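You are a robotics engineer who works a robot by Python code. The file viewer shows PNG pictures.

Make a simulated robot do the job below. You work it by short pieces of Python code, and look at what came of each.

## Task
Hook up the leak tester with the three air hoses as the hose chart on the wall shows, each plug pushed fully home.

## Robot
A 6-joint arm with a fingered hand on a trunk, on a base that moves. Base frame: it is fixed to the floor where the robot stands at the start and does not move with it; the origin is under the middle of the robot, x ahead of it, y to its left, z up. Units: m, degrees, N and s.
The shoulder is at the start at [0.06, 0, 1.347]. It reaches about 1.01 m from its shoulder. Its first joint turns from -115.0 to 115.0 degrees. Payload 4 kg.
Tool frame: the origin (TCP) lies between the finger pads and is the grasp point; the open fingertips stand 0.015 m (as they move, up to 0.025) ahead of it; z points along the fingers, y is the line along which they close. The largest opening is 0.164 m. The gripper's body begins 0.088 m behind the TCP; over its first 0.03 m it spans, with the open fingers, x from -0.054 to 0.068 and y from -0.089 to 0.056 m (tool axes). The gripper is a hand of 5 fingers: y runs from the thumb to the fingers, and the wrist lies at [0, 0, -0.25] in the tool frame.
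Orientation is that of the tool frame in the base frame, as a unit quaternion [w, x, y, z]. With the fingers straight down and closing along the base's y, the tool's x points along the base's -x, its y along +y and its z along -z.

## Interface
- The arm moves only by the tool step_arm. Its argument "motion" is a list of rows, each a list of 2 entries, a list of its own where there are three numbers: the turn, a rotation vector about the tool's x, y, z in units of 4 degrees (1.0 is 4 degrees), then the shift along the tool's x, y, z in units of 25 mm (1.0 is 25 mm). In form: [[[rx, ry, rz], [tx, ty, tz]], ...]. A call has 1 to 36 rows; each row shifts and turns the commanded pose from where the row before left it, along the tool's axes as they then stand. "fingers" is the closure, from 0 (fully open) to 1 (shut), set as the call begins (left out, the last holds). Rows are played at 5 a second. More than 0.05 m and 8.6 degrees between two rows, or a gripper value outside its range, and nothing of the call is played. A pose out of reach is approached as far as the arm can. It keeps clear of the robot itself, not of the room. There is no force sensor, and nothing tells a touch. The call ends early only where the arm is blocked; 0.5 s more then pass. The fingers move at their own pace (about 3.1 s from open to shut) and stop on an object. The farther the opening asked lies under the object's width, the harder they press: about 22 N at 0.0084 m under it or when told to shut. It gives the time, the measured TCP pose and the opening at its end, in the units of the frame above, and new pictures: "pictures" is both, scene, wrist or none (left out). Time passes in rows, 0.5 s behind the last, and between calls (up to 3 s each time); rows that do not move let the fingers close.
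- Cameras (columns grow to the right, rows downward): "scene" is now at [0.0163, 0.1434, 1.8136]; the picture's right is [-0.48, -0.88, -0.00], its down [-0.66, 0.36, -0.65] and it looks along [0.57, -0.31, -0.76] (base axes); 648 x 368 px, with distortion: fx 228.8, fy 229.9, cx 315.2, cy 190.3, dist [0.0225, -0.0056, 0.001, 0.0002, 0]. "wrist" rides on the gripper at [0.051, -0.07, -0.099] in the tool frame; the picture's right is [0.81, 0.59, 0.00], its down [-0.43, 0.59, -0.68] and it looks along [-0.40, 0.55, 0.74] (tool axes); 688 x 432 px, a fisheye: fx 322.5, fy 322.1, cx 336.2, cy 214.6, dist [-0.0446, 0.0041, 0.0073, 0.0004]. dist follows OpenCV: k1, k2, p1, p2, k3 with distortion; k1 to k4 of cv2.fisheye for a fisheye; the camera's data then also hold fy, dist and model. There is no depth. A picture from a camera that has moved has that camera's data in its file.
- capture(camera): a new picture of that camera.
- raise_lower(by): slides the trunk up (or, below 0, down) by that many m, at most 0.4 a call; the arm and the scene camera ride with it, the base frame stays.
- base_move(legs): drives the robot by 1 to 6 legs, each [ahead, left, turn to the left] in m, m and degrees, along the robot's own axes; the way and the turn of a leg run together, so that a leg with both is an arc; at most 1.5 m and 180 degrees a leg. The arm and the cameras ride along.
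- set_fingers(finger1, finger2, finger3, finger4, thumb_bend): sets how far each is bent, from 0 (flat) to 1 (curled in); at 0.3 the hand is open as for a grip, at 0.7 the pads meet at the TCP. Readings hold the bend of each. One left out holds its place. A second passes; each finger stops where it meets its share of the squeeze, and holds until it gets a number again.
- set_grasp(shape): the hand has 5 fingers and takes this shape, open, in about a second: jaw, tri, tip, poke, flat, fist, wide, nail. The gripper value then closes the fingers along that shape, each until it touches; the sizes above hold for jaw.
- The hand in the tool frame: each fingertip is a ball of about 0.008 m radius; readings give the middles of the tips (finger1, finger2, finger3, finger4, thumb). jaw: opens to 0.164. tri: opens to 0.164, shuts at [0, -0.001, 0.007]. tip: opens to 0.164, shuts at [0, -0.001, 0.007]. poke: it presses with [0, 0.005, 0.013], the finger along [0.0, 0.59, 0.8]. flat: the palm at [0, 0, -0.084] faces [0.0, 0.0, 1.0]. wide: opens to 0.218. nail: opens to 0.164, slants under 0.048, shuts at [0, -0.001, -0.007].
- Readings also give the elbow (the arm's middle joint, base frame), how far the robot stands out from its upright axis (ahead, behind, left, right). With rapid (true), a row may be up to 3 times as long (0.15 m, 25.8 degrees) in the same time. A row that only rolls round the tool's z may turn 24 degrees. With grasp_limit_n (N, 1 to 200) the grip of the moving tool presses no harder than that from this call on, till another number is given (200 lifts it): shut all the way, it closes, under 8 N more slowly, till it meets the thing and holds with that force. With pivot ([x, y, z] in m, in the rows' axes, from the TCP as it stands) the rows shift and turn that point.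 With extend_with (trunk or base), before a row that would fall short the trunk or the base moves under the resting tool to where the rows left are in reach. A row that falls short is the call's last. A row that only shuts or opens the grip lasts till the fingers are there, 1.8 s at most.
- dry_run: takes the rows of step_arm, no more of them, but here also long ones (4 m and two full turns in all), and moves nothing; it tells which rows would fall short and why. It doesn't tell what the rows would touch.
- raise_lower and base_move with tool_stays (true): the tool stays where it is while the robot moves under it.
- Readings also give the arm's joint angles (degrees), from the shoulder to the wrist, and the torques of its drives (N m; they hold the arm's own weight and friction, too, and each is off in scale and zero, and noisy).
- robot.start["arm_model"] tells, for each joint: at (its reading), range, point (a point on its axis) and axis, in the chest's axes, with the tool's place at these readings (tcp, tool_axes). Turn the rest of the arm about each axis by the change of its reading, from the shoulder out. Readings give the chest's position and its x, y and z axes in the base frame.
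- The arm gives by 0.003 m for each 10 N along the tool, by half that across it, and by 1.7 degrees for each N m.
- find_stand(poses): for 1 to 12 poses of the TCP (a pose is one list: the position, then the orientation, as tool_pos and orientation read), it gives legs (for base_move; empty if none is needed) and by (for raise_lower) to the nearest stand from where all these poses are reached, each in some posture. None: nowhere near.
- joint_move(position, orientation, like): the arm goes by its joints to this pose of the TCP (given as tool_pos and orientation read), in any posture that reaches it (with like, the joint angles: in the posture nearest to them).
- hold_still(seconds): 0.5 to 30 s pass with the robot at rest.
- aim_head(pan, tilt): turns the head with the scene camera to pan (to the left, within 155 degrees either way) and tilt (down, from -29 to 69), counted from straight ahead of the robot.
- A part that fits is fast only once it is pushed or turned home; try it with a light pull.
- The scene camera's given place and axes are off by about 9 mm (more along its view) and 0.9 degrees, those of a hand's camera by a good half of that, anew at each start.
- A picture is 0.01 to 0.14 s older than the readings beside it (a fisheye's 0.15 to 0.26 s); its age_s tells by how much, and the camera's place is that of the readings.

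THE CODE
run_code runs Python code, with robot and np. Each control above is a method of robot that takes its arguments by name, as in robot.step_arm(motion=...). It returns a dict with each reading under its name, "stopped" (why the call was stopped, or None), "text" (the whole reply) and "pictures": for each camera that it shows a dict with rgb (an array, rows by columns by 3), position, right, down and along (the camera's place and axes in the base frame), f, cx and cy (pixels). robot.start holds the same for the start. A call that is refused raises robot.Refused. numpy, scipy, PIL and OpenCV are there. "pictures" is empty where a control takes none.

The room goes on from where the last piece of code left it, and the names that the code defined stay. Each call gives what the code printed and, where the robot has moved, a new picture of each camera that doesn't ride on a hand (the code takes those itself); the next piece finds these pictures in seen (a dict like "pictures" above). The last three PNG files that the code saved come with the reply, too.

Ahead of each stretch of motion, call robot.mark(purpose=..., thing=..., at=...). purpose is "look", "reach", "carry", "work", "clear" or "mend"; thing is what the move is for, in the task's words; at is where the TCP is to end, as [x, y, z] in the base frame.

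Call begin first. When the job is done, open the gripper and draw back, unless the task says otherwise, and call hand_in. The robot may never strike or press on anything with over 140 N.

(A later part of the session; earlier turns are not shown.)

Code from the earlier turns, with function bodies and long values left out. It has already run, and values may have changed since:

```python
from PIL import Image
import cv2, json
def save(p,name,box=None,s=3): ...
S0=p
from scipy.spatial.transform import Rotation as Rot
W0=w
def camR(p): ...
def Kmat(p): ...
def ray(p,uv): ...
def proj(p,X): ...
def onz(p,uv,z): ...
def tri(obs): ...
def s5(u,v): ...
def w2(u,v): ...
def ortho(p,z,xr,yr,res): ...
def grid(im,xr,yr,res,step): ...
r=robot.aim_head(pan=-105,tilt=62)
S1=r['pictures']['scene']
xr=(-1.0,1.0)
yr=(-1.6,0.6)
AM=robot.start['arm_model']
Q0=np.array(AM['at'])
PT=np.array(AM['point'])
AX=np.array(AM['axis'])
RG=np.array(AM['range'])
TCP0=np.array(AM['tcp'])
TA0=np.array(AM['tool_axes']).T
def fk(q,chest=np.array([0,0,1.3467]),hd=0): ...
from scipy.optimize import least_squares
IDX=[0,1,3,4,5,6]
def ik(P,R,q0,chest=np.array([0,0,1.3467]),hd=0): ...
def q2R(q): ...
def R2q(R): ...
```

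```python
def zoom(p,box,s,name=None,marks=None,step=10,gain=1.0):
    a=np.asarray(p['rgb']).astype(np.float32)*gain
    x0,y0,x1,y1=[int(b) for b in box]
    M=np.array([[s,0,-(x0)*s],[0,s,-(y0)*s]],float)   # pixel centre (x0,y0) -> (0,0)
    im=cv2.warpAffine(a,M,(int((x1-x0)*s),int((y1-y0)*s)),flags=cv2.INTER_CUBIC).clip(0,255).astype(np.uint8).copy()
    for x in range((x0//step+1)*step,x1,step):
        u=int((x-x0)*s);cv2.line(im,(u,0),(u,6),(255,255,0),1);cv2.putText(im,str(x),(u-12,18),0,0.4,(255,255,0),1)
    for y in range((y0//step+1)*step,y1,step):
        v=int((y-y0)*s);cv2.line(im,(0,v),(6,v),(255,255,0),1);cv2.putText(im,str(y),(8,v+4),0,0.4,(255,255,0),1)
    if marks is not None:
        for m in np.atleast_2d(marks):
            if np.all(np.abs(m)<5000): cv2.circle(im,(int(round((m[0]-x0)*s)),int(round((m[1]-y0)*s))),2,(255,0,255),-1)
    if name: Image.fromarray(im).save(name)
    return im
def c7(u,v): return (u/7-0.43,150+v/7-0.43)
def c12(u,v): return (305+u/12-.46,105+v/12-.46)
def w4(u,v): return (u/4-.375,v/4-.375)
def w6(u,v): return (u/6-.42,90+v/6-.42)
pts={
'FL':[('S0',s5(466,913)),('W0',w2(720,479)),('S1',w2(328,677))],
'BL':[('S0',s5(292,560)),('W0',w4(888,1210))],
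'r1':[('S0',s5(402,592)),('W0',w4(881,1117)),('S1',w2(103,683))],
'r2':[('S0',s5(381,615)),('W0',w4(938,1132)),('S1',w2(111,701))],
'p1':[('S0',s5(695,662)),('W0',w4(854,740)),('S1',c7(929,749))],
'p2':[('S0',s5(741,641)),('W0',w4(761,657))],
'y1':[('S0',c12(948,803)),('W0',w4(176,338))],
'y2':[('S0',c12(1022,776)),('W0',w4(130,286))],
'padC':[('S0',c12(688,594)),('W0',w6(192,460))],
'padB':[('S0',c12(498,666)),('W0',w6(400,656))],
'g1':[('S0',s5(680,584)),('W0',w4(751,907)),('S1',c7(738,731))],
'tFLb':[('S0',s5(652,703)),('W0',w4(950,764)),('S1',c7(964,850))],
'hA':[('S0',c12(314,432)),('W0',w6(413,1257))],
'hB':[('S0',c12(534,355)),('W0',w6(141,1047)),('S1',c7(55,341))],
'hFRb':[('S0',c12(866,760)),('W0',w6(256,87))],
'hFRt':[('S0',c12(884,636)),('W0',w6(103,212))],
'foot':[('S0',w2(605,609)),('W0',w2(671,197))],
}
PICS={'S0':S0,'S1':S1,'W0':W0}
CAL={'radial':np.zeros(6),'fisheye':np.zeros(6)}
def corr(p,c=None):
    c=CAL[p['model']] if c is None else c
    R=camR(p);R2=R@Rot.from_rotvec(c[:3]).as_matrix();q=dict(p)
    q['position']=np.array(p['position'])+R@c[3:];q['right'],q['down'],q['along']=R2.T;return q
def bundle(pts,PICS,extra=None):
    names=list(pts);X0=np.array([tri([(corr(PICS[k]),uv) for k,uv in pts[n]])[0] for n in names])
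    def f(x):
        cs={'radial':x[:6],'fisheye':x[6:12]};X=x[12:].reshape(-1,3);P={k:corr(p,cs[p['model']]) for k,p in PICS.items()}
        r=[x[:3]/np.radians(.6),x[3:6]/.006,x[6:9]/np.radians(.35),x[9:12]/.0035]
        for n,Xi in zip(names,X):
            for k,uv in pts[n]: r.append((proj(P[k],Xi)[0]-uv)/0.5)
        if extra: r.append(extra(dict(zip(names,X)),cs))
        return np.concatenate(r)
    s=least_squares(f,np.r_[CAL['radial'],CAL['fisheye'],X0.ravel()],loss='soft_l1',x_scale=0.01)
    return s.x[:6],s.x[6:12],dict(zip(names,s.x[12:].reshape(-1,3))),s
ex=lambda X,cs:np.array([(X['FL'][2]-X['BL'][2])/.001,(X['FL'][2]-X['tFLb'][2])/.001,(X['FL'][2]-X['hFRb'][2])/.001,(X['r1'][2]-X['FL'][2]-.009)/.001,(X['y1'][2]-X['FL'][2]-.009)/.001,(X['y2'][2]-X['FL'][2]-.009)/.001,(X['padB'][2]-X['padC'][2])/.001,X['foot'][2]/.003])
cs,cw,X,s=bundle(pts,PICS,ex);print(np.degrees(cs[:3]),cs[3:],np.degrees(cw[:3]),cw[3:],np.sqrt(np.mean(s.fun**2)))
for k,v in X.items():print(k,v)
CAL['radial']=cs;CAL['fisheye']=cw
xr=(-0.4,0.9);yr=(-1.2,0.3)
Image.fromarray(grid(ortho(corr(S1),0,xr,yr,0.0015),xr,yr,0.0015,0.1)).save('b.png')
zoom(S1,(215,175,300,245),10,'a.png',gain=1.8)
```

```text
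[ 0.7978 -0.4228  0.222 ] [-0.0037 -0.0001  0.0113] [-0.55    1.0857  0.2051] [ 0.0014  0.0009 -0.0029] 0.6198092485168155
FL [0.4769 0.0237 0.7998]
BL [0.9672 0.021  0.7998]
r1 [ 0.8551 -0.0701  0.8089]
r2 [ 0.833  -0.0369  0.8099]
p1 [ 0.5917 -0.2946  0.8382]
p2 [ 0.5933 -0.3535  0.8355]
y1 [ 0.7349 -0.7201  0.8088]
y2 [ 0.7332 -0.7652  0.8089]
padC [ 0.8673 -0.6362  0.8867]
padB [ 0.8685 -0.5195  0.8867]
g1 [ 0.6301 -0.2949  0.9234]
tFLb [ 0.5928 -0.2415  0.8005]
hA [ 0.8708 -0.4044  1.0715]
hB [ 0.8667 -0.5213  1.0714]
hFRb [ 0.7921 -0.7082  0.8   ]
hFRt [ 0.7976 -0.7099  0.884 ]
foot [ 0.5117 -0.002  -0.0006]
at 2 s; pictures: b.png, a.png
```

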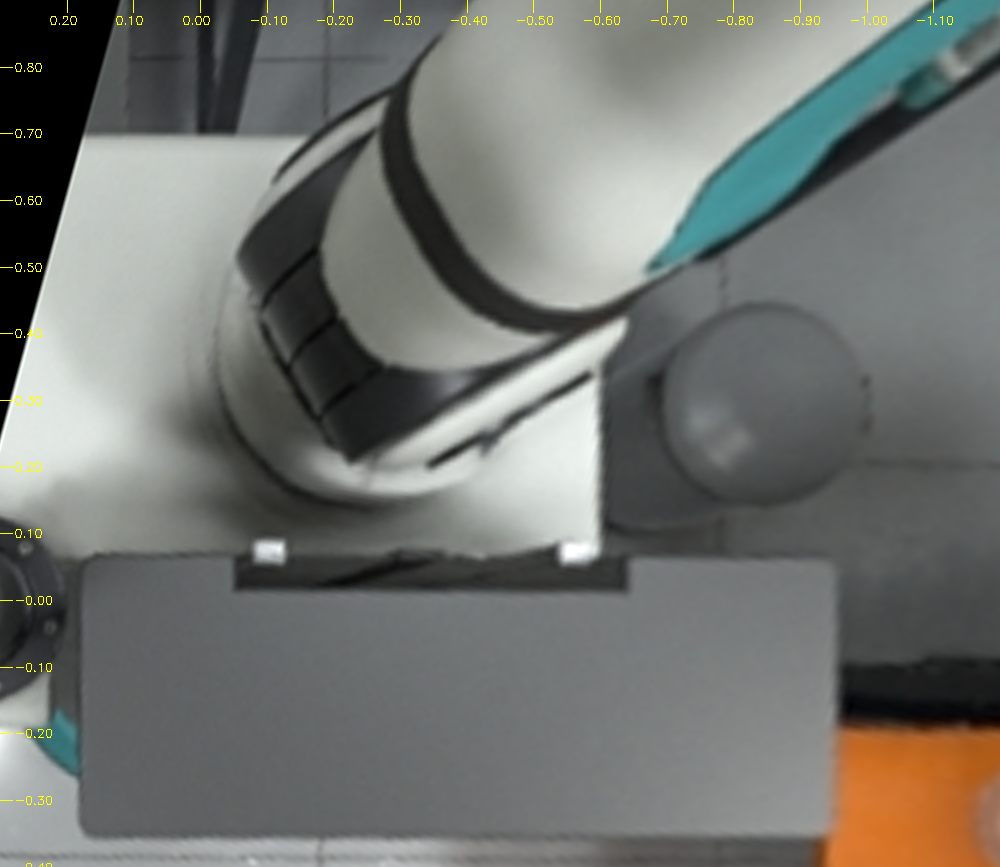

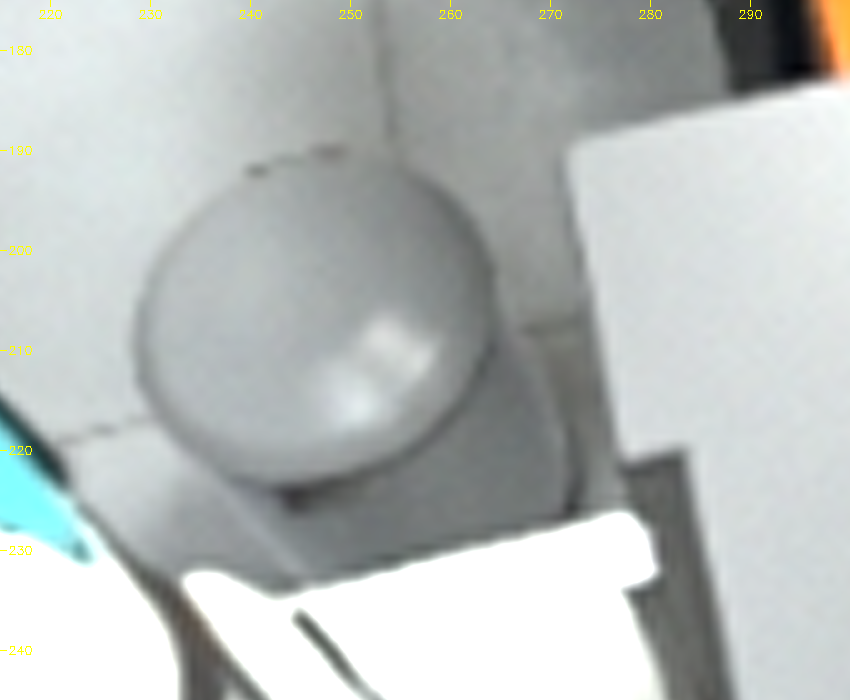

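```python
def unit(v): v=np.array(v,float);return v/np.linalg.norm(v)
def toolR(p,up,alpha,psi=0):
    # p plug direction, 'up' = side on which the hand stands, alpha = angle between tool z and p; psi = tool-frame azimuth of the plug tip
    p=unit(p);u=unit(np.array(up)-np.dot(up,p)*p);a=np.radians(alpha)
    z=np.cos(a)*p-np.sin(a)*u; x=np.sin(a)*p+np.cos(a)*u
    return np.array([x,np.cross(z,x),z]).T@Rot.from_euler('z',-psi,degrees=True).as_matrix()
Z=np.array([0,0,1.])
def best(P,R,ch,hd):
    o=[ik(np.array(P),R,q0,ch,hd) for q0 in ([0,50,0,90,0,0,60],[0,50,0,90,90,40,0],[0,50,0,90,-90,40,120],[20,50,0,90,0,-40,-60])]
    return min(o,key=lambda t:t[1])
for bx,by,hd in [(0.15,-0.145,-25)]:
  for cz in (1.347,1.2):
    ch=np.array([bx,by,cz]);print(cz)
    for n,P,R in [('red',[.855,-.07,.81],toolR([.85,.52,0],Z,50)),('t1',[.55,-.295,.838],toolR([1,0,0],Z,50)),('t3',[.55,-.412,.838],toolR([1,0,0],Z,50)),
      ('white',[.70,-.53,.81],toolR([.6,.8,0],Z,50)),('yel',[.735,-.72,.81],toolR([-1,0,0],Z,90)),('side',[.83,-.74,.84],toolR([0,1,0],[-1,0,.5],80))]:
        q,e=best(P,R,ch,hd);print(n,q.round(0),round(e,1))
```

```text
1.347
red [-27.  79.   0.  83. -47. -26. 110.] 0.0
t1 [  9.  73.   0. 131. -24. -61.  75.] 0.0
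t3 [ 28.  70.   0. 121. -44. -47.  78.] 0.0
white [ 26.  92.   0.  50.  46.  60. -46.] 0.0
yel [  21.  106.    0.   12.    0.   54. -136.] 33.9
side [  29.  113.    0.   12.   81.   44. -112.] 49.4
1.2
red [-27.  57.   0.  99. 123.  22. -59.] 0.0
t1 [ 11.  43.   0. 147. 148.  48. -96.] 10.1
t3 [ 28.  43.   0. 138. -52. -40.  90.] 0.0
white [  26.   69.    0.   71. -134.  -61.  135.] 0.0
yel [  21.   94.    0.   12.    0.   71. -136.] 9.5
side [  31.  103.    0.   12.   73.   58. -100.] 10.0
at 2 s; pictures: none, as the robot has not moved
```

```python
robot.mark(purpose='reach',thing='stand in front of the leak tester',at=[0.24,-0.6,1.18])
r=robot.aim_head(pan=-12,tilt=54)
r=robot.base_move(legs=[[0.179,-0.110,-25]]); print(r['text']); S2=r['pictures']['scene']
W1=robot.capture(camera='wrist')['pictures']['wrist']
PICS['S2']=S2;PICS['W1']=W1
zoom(W1,(0,0,688,432),2,'a.png',step=50)
zoom(S2,(180,60,480,280),4,'b.png',step=20)
```

```text
time: 6.1
tool_pos: [0.2355, -0.6034, 1.1807]
orientation: [-0.001, 0.218, 0.976, 0.001]
gripper_width: 0.1638
shape: jaw
bend: [0.3, 0.3, 0.3, 0.3, 0.3]
fingertips: [[0.0853, -0.0282, 0.0068], [0.0531, 0.0727, 0.0069], [-0.0529, 0.073, 0.007], [-0.0848, -0.0285, 0.0066], [-0.0001, -0.0893, 0.0073]]
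joint angles: [60.6, 12.1, 0.0, 121.8, 0.0, 46.2, -150.6]
joint torques: [0.34, -15.26, -0.17, -8.38, -0.03, 0.05, -0.16]
elbow: [0.2119, -0.2849, 1.6849]
trunk travel left (down, up): [-0.875, 0.115]
robot x, y, heading: [0.1528, -0.151, -25.3]
stands out: [0.368, 0.327, 0.315, 0.474]
chest position: [0.1498, -0.1496, 1.3465]
chest axes: [[0.9049, -0.4257, -0.0007], [0.4257, 0.9049, 0.0006], [0.0003, -0.0009, 1.0]]
head pan, tilt: [-12.1, 54.0]
at 6 s; pictures: scene, a.png, b.png
```

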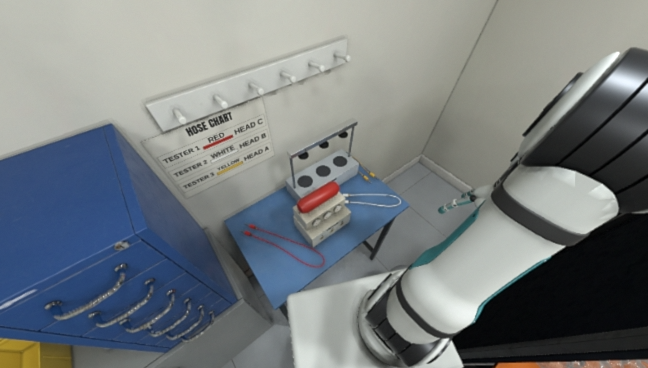

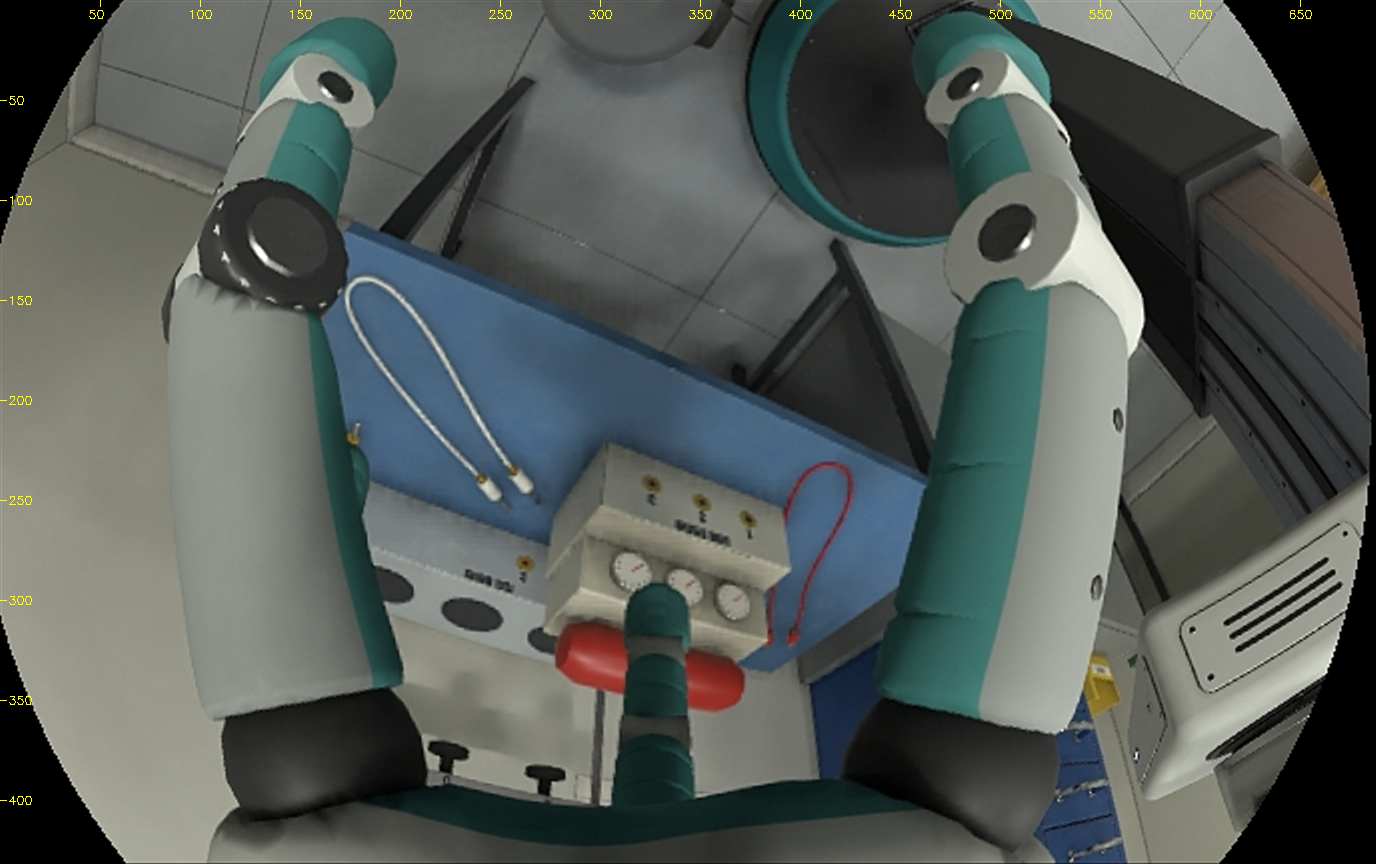

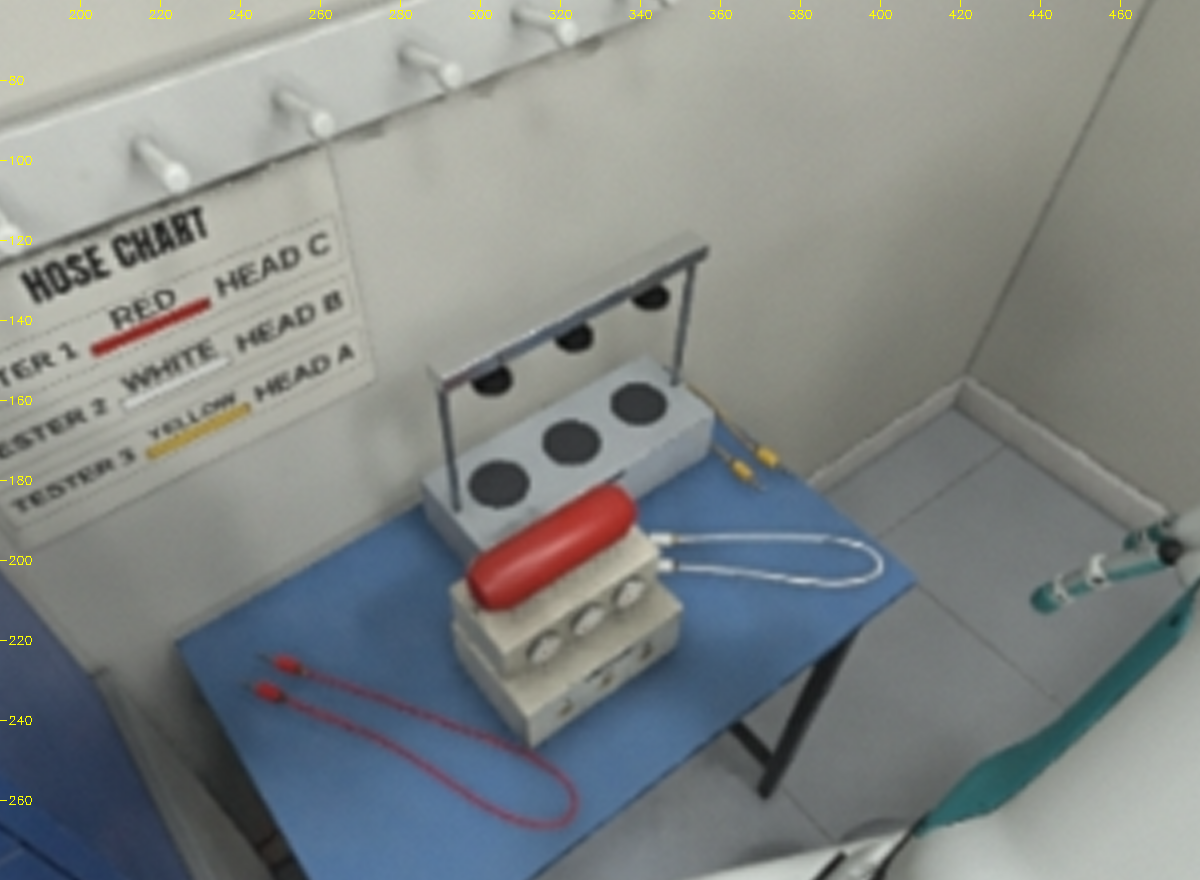

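```python
zoom(W1,(220,205,330,345),9,'a.png',gain=1.3)
zoom(W1,(310,215,420,355),9,'b.png',gain=1.3)
zoom(S2,(275,165,385,255),11,'c.png')
```

```text
at 6 s; pictures: a.png, b.png, c.png
```

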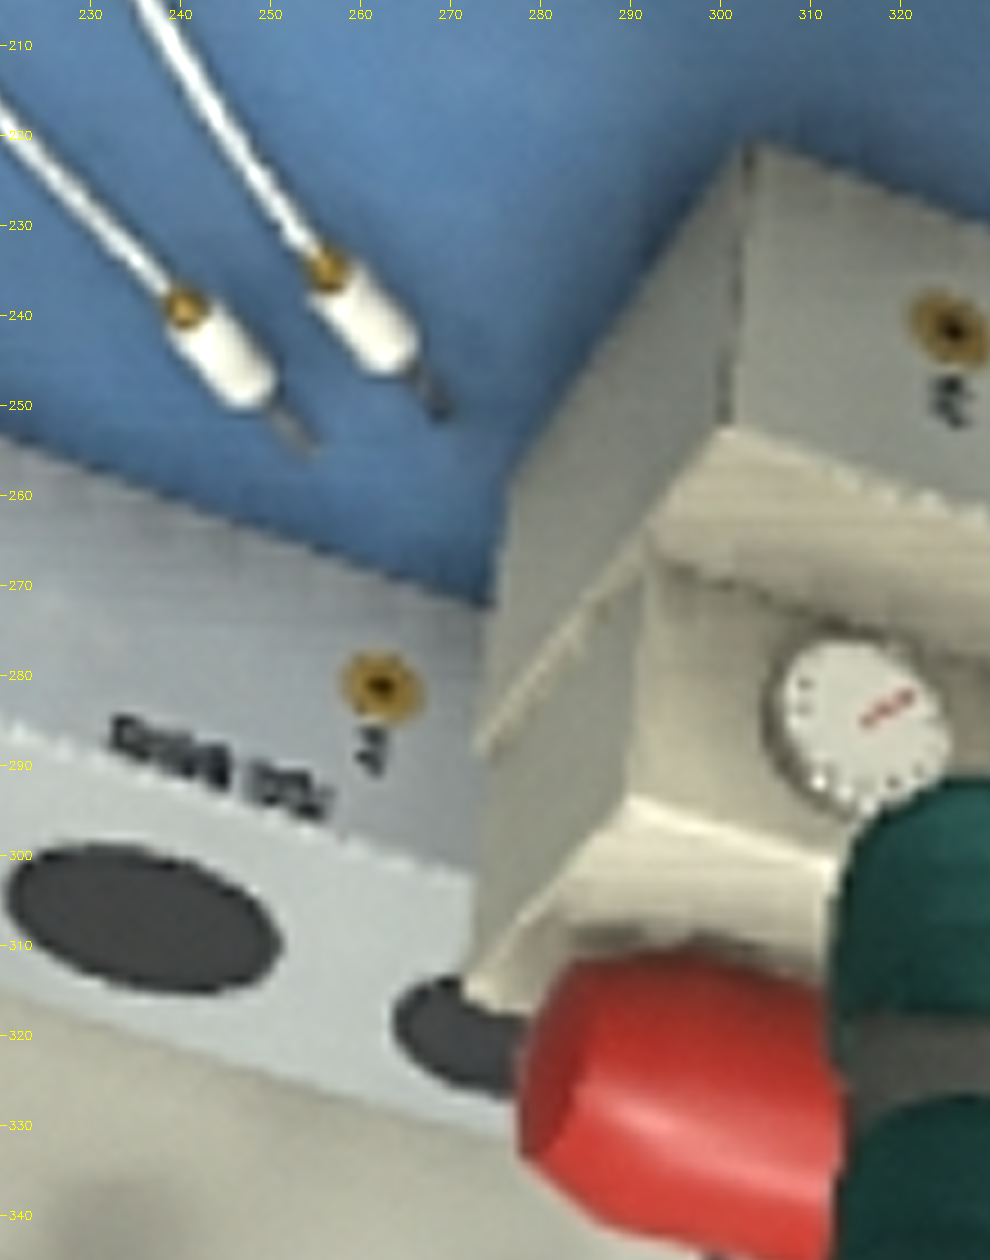

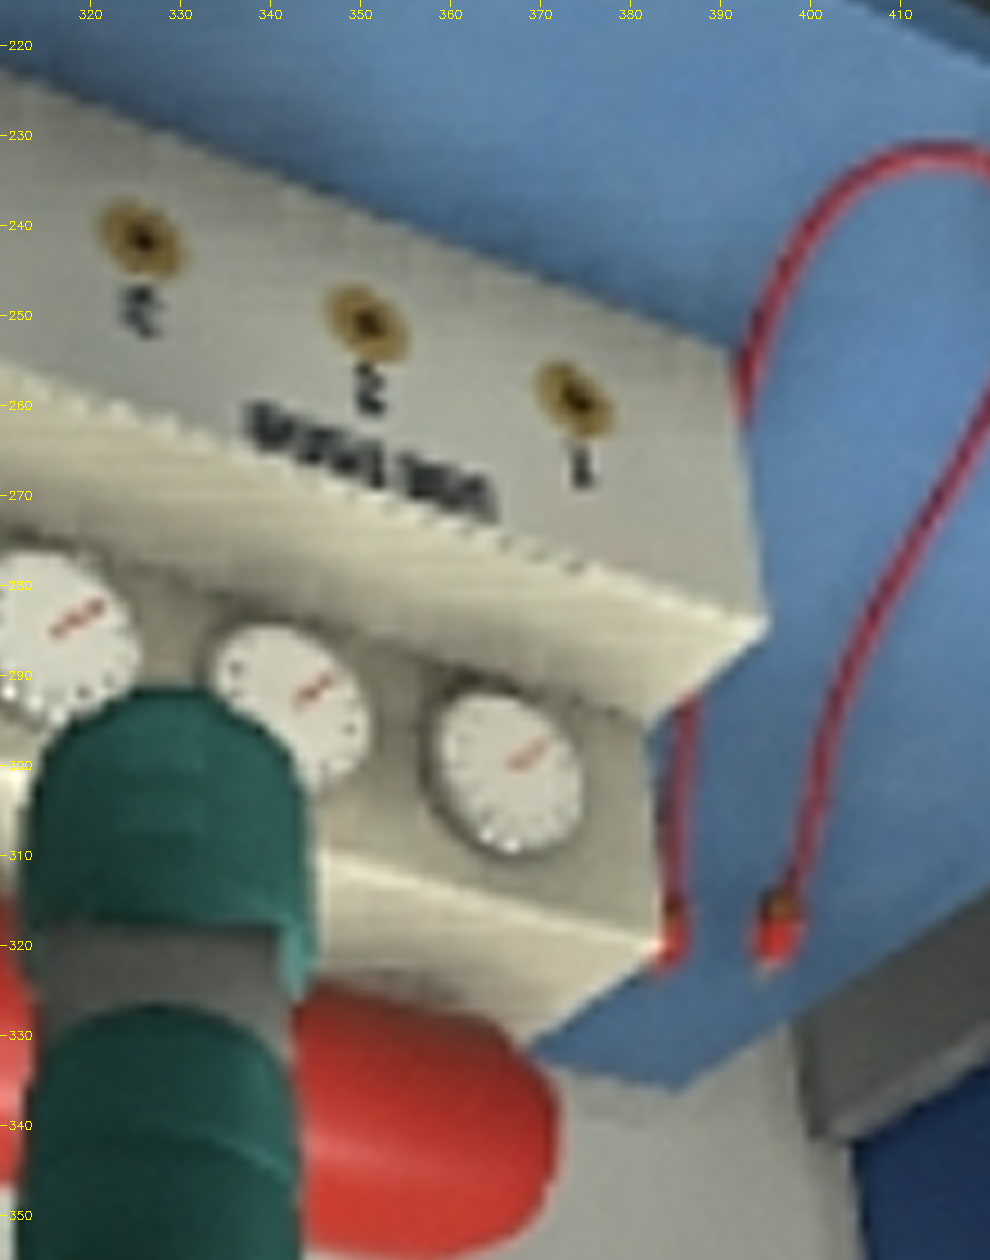

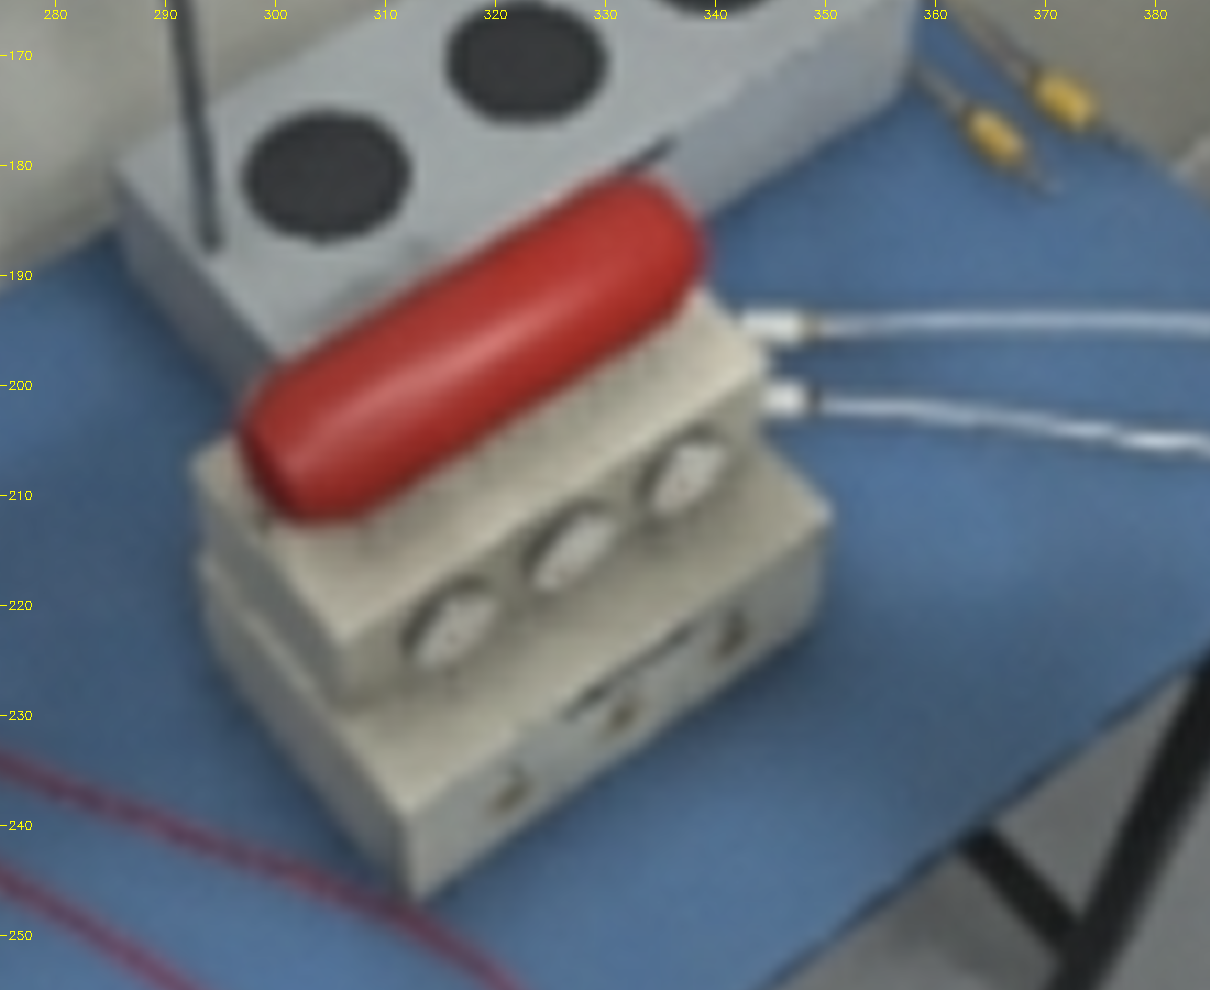

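```python
def zp(x0,y0,s): return lambda u,v:(x0+u/s,y0+v/s)
za=zp(220,205,9);zb=zp(310,215,9);zc=zp(275,165,11);zd=zp(180,60,4)
pts['p1']+=[('W1',zb(575,398)),('S2',zc(508,795))]
pts['p2']+=[('W1',zb(367,323)),('S2',zc(622,714))]
pts['p3']=[('W1',zb(143,240)),('S2',zc(733,638)),('S0',s5(789,619))]
pts['g1']+=[('W1',zb(511,773)),('S2',zc(450,628))]
pts['padB']+=[('W1',za(143,919)),('S2',zc(526,62))]
pts['padC']+=[('S2',zd(638,403))]
pts['y1']+=[('S2',zc(995,139))];pts['y2']+=[('S2',zc(1064,101))]
pts['r1']+=[('S2',zd(287,664))];pts['r2']+=[('S2',zd(268,691)),('W1',zb(775,935))]
pts['BL']+=[('S2',zd(177,642)),('W1',zb(680,1092))]
pts['tFLb']+=[('S2',zc(416,900))]
pts['tFRb']=[('W1',za(752,140)),('S2',zc(818,612))]
pts['tFRt']=[('W1',za(730,430)),('S2',zc(833,513))]
pts['tFLt']=[('W1',zb(769,624)),('S2',zc(410,806)),('W0',w4(906,889)),('S1',c7(851,823))]
pts['uFLt']=[('W1',zb(668,944)),('S2',zc(342,640)),('W0',w4(803,1034)),('S1',c7(659,817))]
pts['uFRt']=[('W1',za(632,800)),('S2',zc(770,358))]
pts['uBLt']=[('S2',zc(190,463)),('S1',c7(428,870)),('S0',c12(146,930))]
pts['tBLt']=[('S2',zc(197,563)),('S1',c7(553,901))]
pts['hBLt']=[('S2',zc(114,168)),('S1',c7(172,840)),('S0',c12(97,718))]
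pts['FR']=[('S2',zd(918,581)),('W1',w2(350,227))]
pts['w1']=[('W1',za(222,352)),('S2',zc(772,325))]
pts['w2']=[('W1',za(362,320)),('S2',zc(778,399))]
pts['foot']+=[('W1',w2(836,241))]
pts['hA']+=[('S2',zd(492,380)),('W1',w2(545,773))];pts['hB']+=[('S2',zd(574,337)),('W1',w2(447,751))]
cs,cw,X,s=bundle(pts,PICS,ex);print(np.degrees(cs[:3]),cs[3:],np.degrees(cw[:3]),cw[3:],np.sqrt(np.mean(s.fun**2)))
for k,v in X.items():print(k,v)
CAL['radial']=cs;CAL['fisheye']=cw
def onx(p,uv,x):
    o,d=ray(p,uv); return o+d*(x-o[0])/d[0]
W=corr(W1);zt=X['FL'][2]
print('headbase bottom',onz(W,za(490,607),zt),onz(W,za(0,432),zt),'tester back R',onz(W,za(508,478),zt))
print('port',onx(W,za(381,686),0.795))
def faceview(p,x,yr,zr,res):
    ys=np.arange(yr[1],yr[0],-res);zs=np.arange(zr[1],zr[0],-res);Zz,Y=np.meshgrid(zs,ys,indexing='ij')
    uv=proj(p,np.stack([np.full_like(Y,x),Y,Zz],-1).reshape(-1,3)).reshape(Y.shape+(2,)).astype(np.float32)
    return grid(cv2.remap(np.asarray(p['rgb']).astype(np.uint8),uv[...,0],uv[...,1],cv2.INTER_CUBIC),zr,yr,res,0.02)
Image.fromarray(np.vstack([faceview(corr(q),0.795,(-0.74,-0.3),(0.78,0.92),0.0004) for q in (W1,W0)])).save('a.png')
```

```text
[ 1.1647 -0.5278  0.2834] [-0.0006  0.0021  0.0031] [-0.4507  0.5271  0.0327] [ 0.0024  0.0001 -0.0045] 0.5867117762649616
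FL [0.4812 0.0211 0.7978]
BL [0.9796 0.0196 0.7977]
r1 [ 0.8637 -0.0732  0.8068]
r2 [ 0.8431 -0.0394  0.8067]
p1 [ 0.5967 -0.2986  0.8366]
p2 [ 0.5966 -0.3584  0.836 ]
y1 [ 0.7436 -0.7312  0.8067]
y2 [ 0.7416 -0.7771  0.8069]
padC [ 0.8773 -0.6456  0.8869]
padB [ 0.8772 -0.5269  0.8869]
g1 [ 0.6356 -0.2984  0.9229]
tFLb [ 0.598  -0.2461  0.7987]
hA [ 0.8782 -0.4096  1.0735]
hB [ 0.8774 -0.5283  1.0734]
hFRb [ 0.8021 -0.7193  0.7979]
hFRt [ 0.8049 -0.7195  0.8849]
foot [ 0.5173 -0.0106 -0.0011]
p3 [ 0.595  -0.4191  0.8371]
tFRb [ 0.5939 -0.4727  0.802 ]
tFRt [ 0.5962 -0.4709  0.8871]
tFLt [ 0.597  -0.2463  0.8897]
uFLt [ 0.643  -0.2502  0.9557]
uFRt [ 0.6424 -0.4681  0.954 ]
uBLt [ 0.7405 -0.2483  0.9603]
tBLt [ 0.7347 -0.2414  0.8984]
hBLt [ 0.9312 -0.326   0.9032]
FR [ 0.477  -0.7912  0.79  ]
w1 [ 0.7254 -0.5616  0.805 ]
w2 [ 0.6906 -0.534   0.8088]
headbase bottom [ 0.801  -0.459   0.7978] [ 0.7989 -0.6066  0.7978] tester back R [ 0.7434 -0.4755  0.7978]
port [ 0.795  -0.4883  0.8398]
at 6 s; pictures: a.png
```

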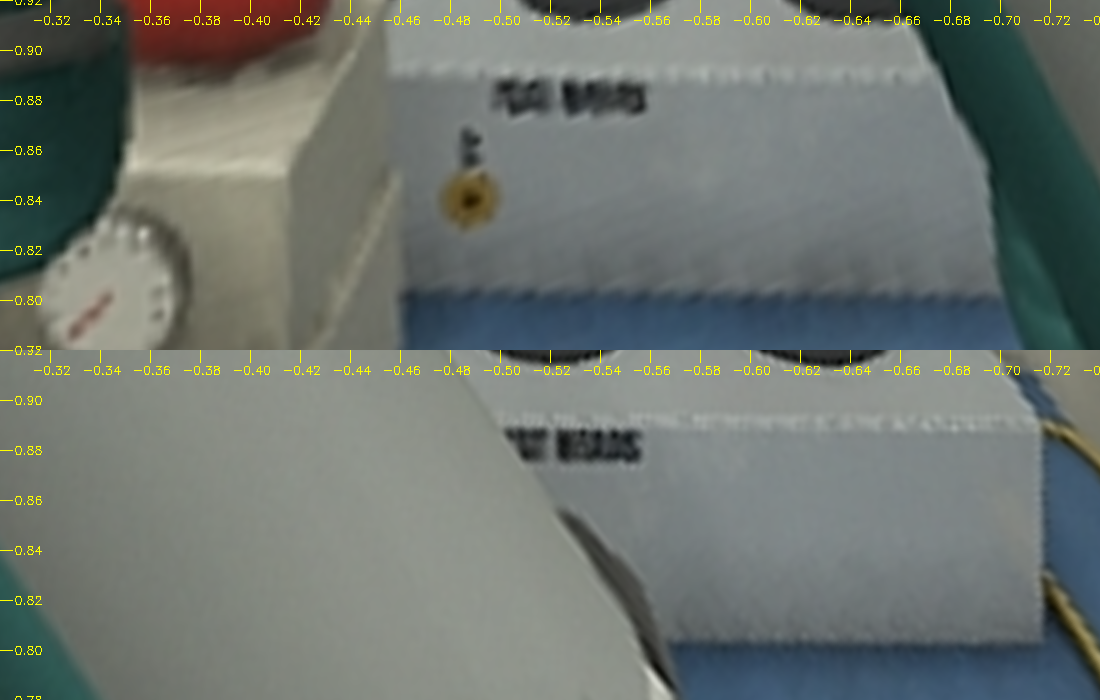

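```python
robot.mark(purpose='reach',thing='plug of the white hose',at=[0.2355,-0.6034,1.1807])
r=robot.set_grasp(shape='tip'); print(r['text'])
W2=robot.capture(camera='wrist')['pictures']['wrist'];S3=robot.capture(camera='scene')['pictures']['scene']
zoom(W2,(0,0,688,432),2,'a.png',step=50)
zoom(S3,(420,150,520,240),8,'b.png')
W=corr(W1)
for n,uv in [('w1 tip',za(312,452)),('w1 front',za(260,390)),('w1 rear',za(192,318)),('w1 fer',za(168,290)),('w2 tip',za(445,418)),('w2 front',za(400,355)),('w2 rear',za(335,280)),('w2 fer',za(313,255))]:
    print(n,onz(W,uv,0.807))
```

```text
time: 7.0
tool_pos: [0.2353, -0.6031, 1.181]
orientation: [0.0, 0.218, 0.976, 0.0]
gripper_width: 0.1638
shape: tip
bend: [0.03, 0.3, 0.3, 0.03, 0.21]
fingertips: [[0.1099, -0.0361, -0.0077], [0.0531, 0.0727, 0.0069], [-0.0529, 0.073, 0.007], [-0.1102, -0.0366, -0.0077], [-0.0001, -0.0893, 0.0073]]
joint angles: [60.6, 12.1, 0.0, 121.8, 0.0, 46.2, -150.6]
joint torques: [0.12, -14.89, -0.32, -8.26, -0.01, 0.01, -0.18]
elbow: [0.2111, -0.2874, 1.6824]
trunk travel left (down, up): [-0.875, 0.115]
robot x, y, heading: [0.1528, -0.151, -25.3]
stands out: [0.394, 0.327, 0.315, 0.475]
chest position: [0.1496, -0.1491, 1.3465]
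chest axes: [[0.9049, -0.4256, -0.0004], [0.4256, 0.9049, 0.0004], [0.0002, -0.0005, 1.0]]
head pan, tilt: [-12.1, 54.0]
w1 tip [ 0.7489 -0.5284  0.807 ]
w1 front [ 0.7319 -0.5485  0.807 ]
w1 rear [ 0.7142 -0.5727  0.807 ]
w1 fer [ 0.7072 -0.5813  0.807 ]
w2 tip [ 0.7176 -0.502   0.807 ]
w2 front [ 0.7002 -0.5207  0.807 ]
w2 rear [ 0.6821 -0.5445  0.807 ]
w2 fer [ 0.6763 -0.5523  0.807 ]
at 7 s; pictures: scene, a.png, b.png
```

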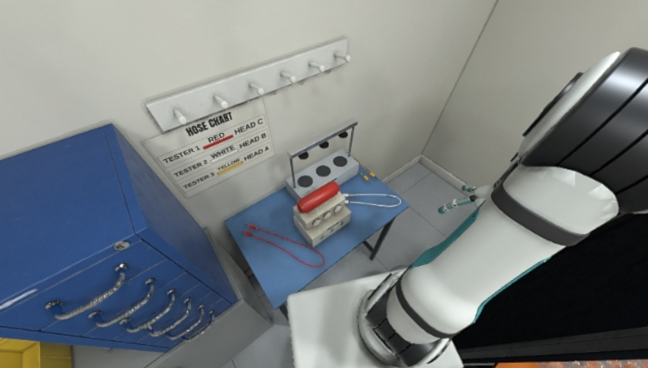

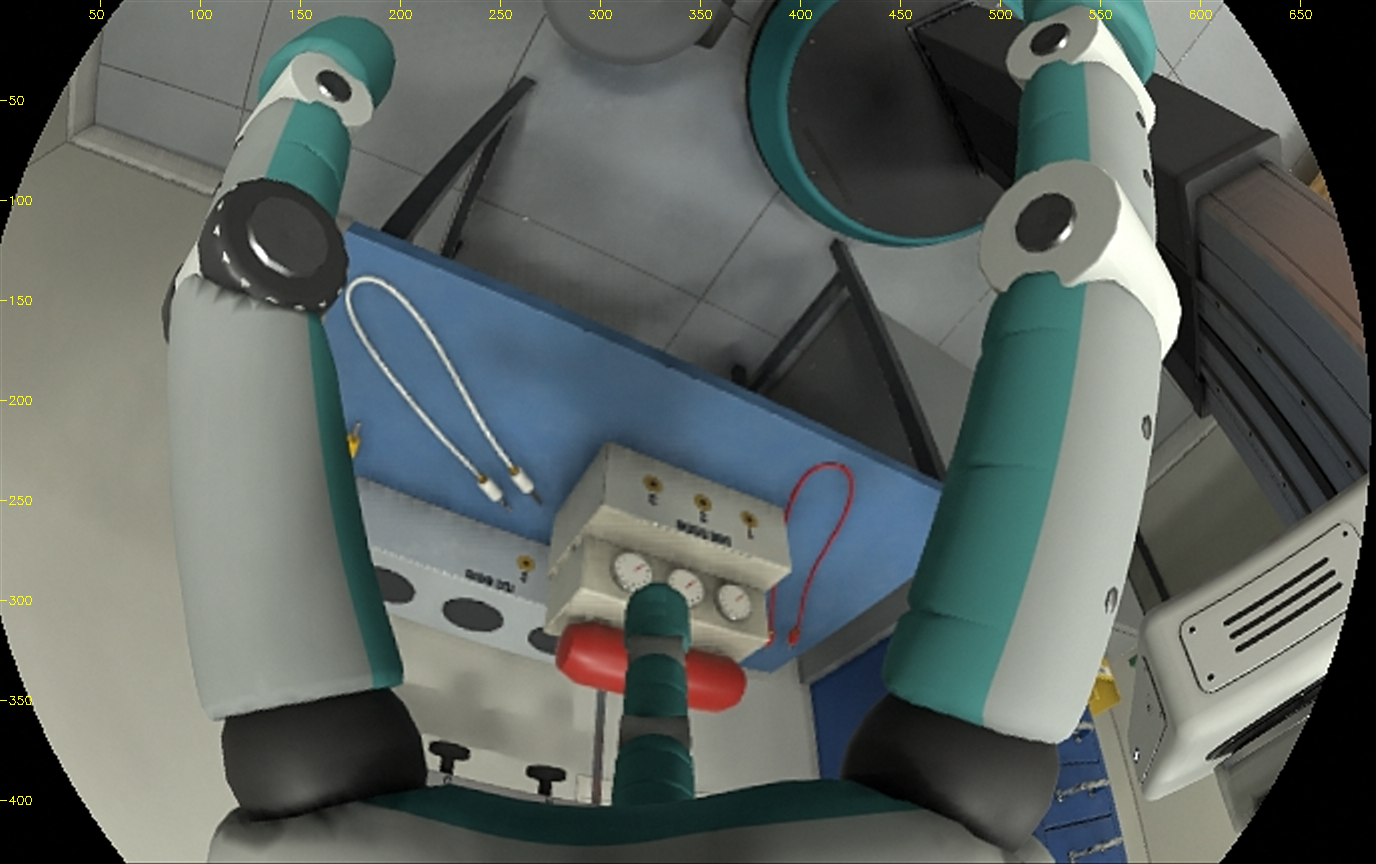

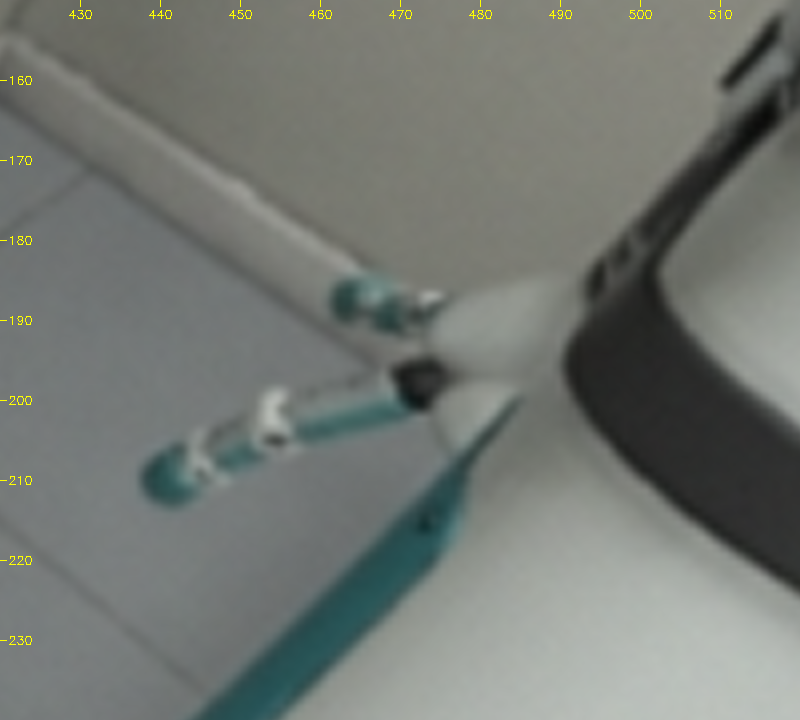

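```python
ST={}
def upd(r):
    ST['P']=np.array(r['tool_pos']);ST['R']=q2R(r['orientation']);ST['q']=np.array(r['joint angles']);ST['ch']=np.array(r['chest position']);ST['hd']=np.degrees(np.arctan2(r['chest axes'][1][0],r['chest axes'][0][0]));ST['r']=r
    return r
upd(r);print(ST['hd'],fk(ST['q'],ST['ch'],ST['hd'])[0],ST['P'])
CP=np.array([0.051,-0.07,-0.099]);CV=unit([-0.40,0.55,0.74])
def lookR(v,roll):
    # tool orientation whose camera looks along v; roll picks the turn about v
    v=unit(v);a=unit(np.cross(v,Z));b=np.cross(v,a)   # a right, b down
    Rc=np.array([a,b,v]).T@Rot.from_euler('z',roll,degrees=True).as_matrix()
    rt=unit([0.81,0.59,0]);al=unit(CV-np.dot(CV,rt)*rt);Ct=np.array([rt,np.cross(al,rt),al]).T
    return Rc@Ct.T
cam=np.array([0.68,-0.69,1.02]);tg=np.array([0.79,-0.43,0.83])
for roll in range(0,360,30):
    R=lookR(tg-cam,roll);P=cam-R@CP
    sols=[ik(P,R,q0,ST['ch'],ST['hd']) for q0 in (ST['q'],[30,50,0,90,0,40,150],[30,50,0,90,60,40,0])]
    print(roll,P,R[:,2],[q.round(0) for q,e in sols if e<1][:3])
```

```text
25.188925333001237 [ 0.5536 -0.3725  1.1815] [ 0.2353 -0.6031  1.181 ]
0 [ 0.7232 -0.5879  0.9493] [0.3852 0.9105 0.1503] []
30 [ 0.7246 -0.5887  0.9489] [0.6771 0.7321 0.0751] []
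60 [ 0.7254 -0.5898  0.9479] [ 0.8513  0.5082 -0.1304] []
90 [ 0.7255 -0.5908  0.9466] [ 0.8612  0.2989 -0.4111] [array([  86.,   83.,    0.,   62.,  -97.,  -65., -111.]), array([86., 83.,  0., 62., 83., 65., 69.])]
120 [ 0.7247 -0.5914  0.9453] [ 0.7041  0.1603 -0.6918] [array([  81.,   71.,    0.,   73., -106.,  -44.,  -81.]), array([81., 71.,  0., 73., 74., 44., 99.]), array([81., 71.,  0., 73., 74., 44., 99.])]
150 [ 0.7234 -0.5916  0.9443] [ 0.4221  0.1294 -0.8973] [array([ 76.,  69.,   0.,  67.,  39.,  40., 157.]), array([ 76.,  69.,   0.,  67.,  39.,  40., 157.])]
180 [ 0.7218 -0.5912  0.9439] [ 0.0908  0.2146 -0.9725] [array([  72.,   81.,    0.,   41.,   14.,   65., -156.]), array([  72.,   81.,    0.,   41.,   14.,   65., -156.])]
210 [ 0.7204 -0.5903  0.9443] [-0.2011  0.3931 -0.8973] []
240 [ 0.7196 -0.5893  0.9452] [-0.3753  0.6169 -0.6918] []
270 [ 0.7195 -0.5883  0.9466] [-0.3852  0.8262 -0.4111] []
300 [ 0.7203 -0.5876  0.9479] [-0.2281  0.9649 -0.1304] []
330 [ 0.7216 -0.5875  0.9489] [0.0539 0.9957 0.0751] []
at 7 s; pictures: none, as the robot has not moved
```

```python
def upd(r):
    ST['P']=np.array(r['tool_pos']);ST['R']=q2R(r['orientation']);ST['q']=np.array(r['joint angles']);ST['ch']=np.array(r['chest position']);ST['hd']=np.degrees(np.arctan2(r['chest axes'][0][1],r['chest axes'][0][0]));ST['r']=r
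    return r
upd(r);print(ST['hd'],fk(ST['q'],ST['ch'],ST['hd'])[0],ST['P'])
def intool(p,P,R):
    q=dict(p);q['position']=R.T@(np.array(p['position'])-P)
    for k in('right','down','along'):q[k]=R.T@np.array(p[k])
    return q
CT=intool(W2,ST['P'],ST['R']);print(CT['position'],CT['right'],CT['down'],CT['along'])
CT0=CT
AZ=np.radians([-18,54,126,198,270])
def fplane(uv,i,off):
    o,d=ray(corr(CT0),uv);e=np.array([np.cos(AZ[i]),np.sin(AZ[i]),0]);n=np.cross(Z,e);sg=np.sign(n@o)
    X=o+d*(sg*off-n@o)/(n@d);return np.array([X@e,X[2]])
for off in(0.008,0.01):
  print(off,'f1 .3',[fplane(w2(*u),0,off) for u in[(965,84),(1008,232),(965,770)]],'\n  f1 .03',[fplane(w2(*u),0,off) for u in[(1050,39),(1046,221)]],'\n  th',[fplane(w2(*u),4,off) for u in[(335,87),(283,237),(315,760)]])
print(proj(corr(CT0),np.array(robot.start['fingertips']))*2)
ft=np.array(ST['r']['fingertips'])
zoom(W2,(0,0,688,432),2,'a.png',marks=proj(corr(CT0),ft),step=50);None
```

```text
-25.188925333001237 [ 0.2352 -0.6028  1.1815] [ 0.2353 -0.6031  1.181 ]
[ 0.0507 -0.0691 -0.0977] [ 0.8088  0.5881 -0.0017] [-0.4336  0.5943 -0.6774] [-0.3973  0.5486  0.7356]
0.008 f1 .3 [array([ 0.0865, -0.0156]), array([ 0.0748, -0.0466]), array([ 0.0513, -0.0909])] 
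  f1 .03 [array([ 0.0995, -0.0239]), array([ 0.0786, -0.0496])] 
  th [array([ 0.0871, -0.0146]), array([ 0.0749, -0.0463]), array([ 0.0506, -0.0907])]
0.01 f1 .3 [array([ 0.0859, -0.0197]), array([ 0.0747, -0.0492]), array([ 0.0524, -0.0913])] 
  f1 .03 [array([ 0.0982, -0.0275]), array([ 0.0783, -0.052 ])] 
  th [array([ 0.0864, -0.0183]), array([ 0.0747, -0.0487]), array([ 0.0514, -0.0911])]
[[952.0695  71.0228]
 [973.6344 469.8222]
 [658.0284 605.7984]
 [341.2312 469.5303]
 [353.794   80.1714]]
at 7 s; pictures: a.png
```

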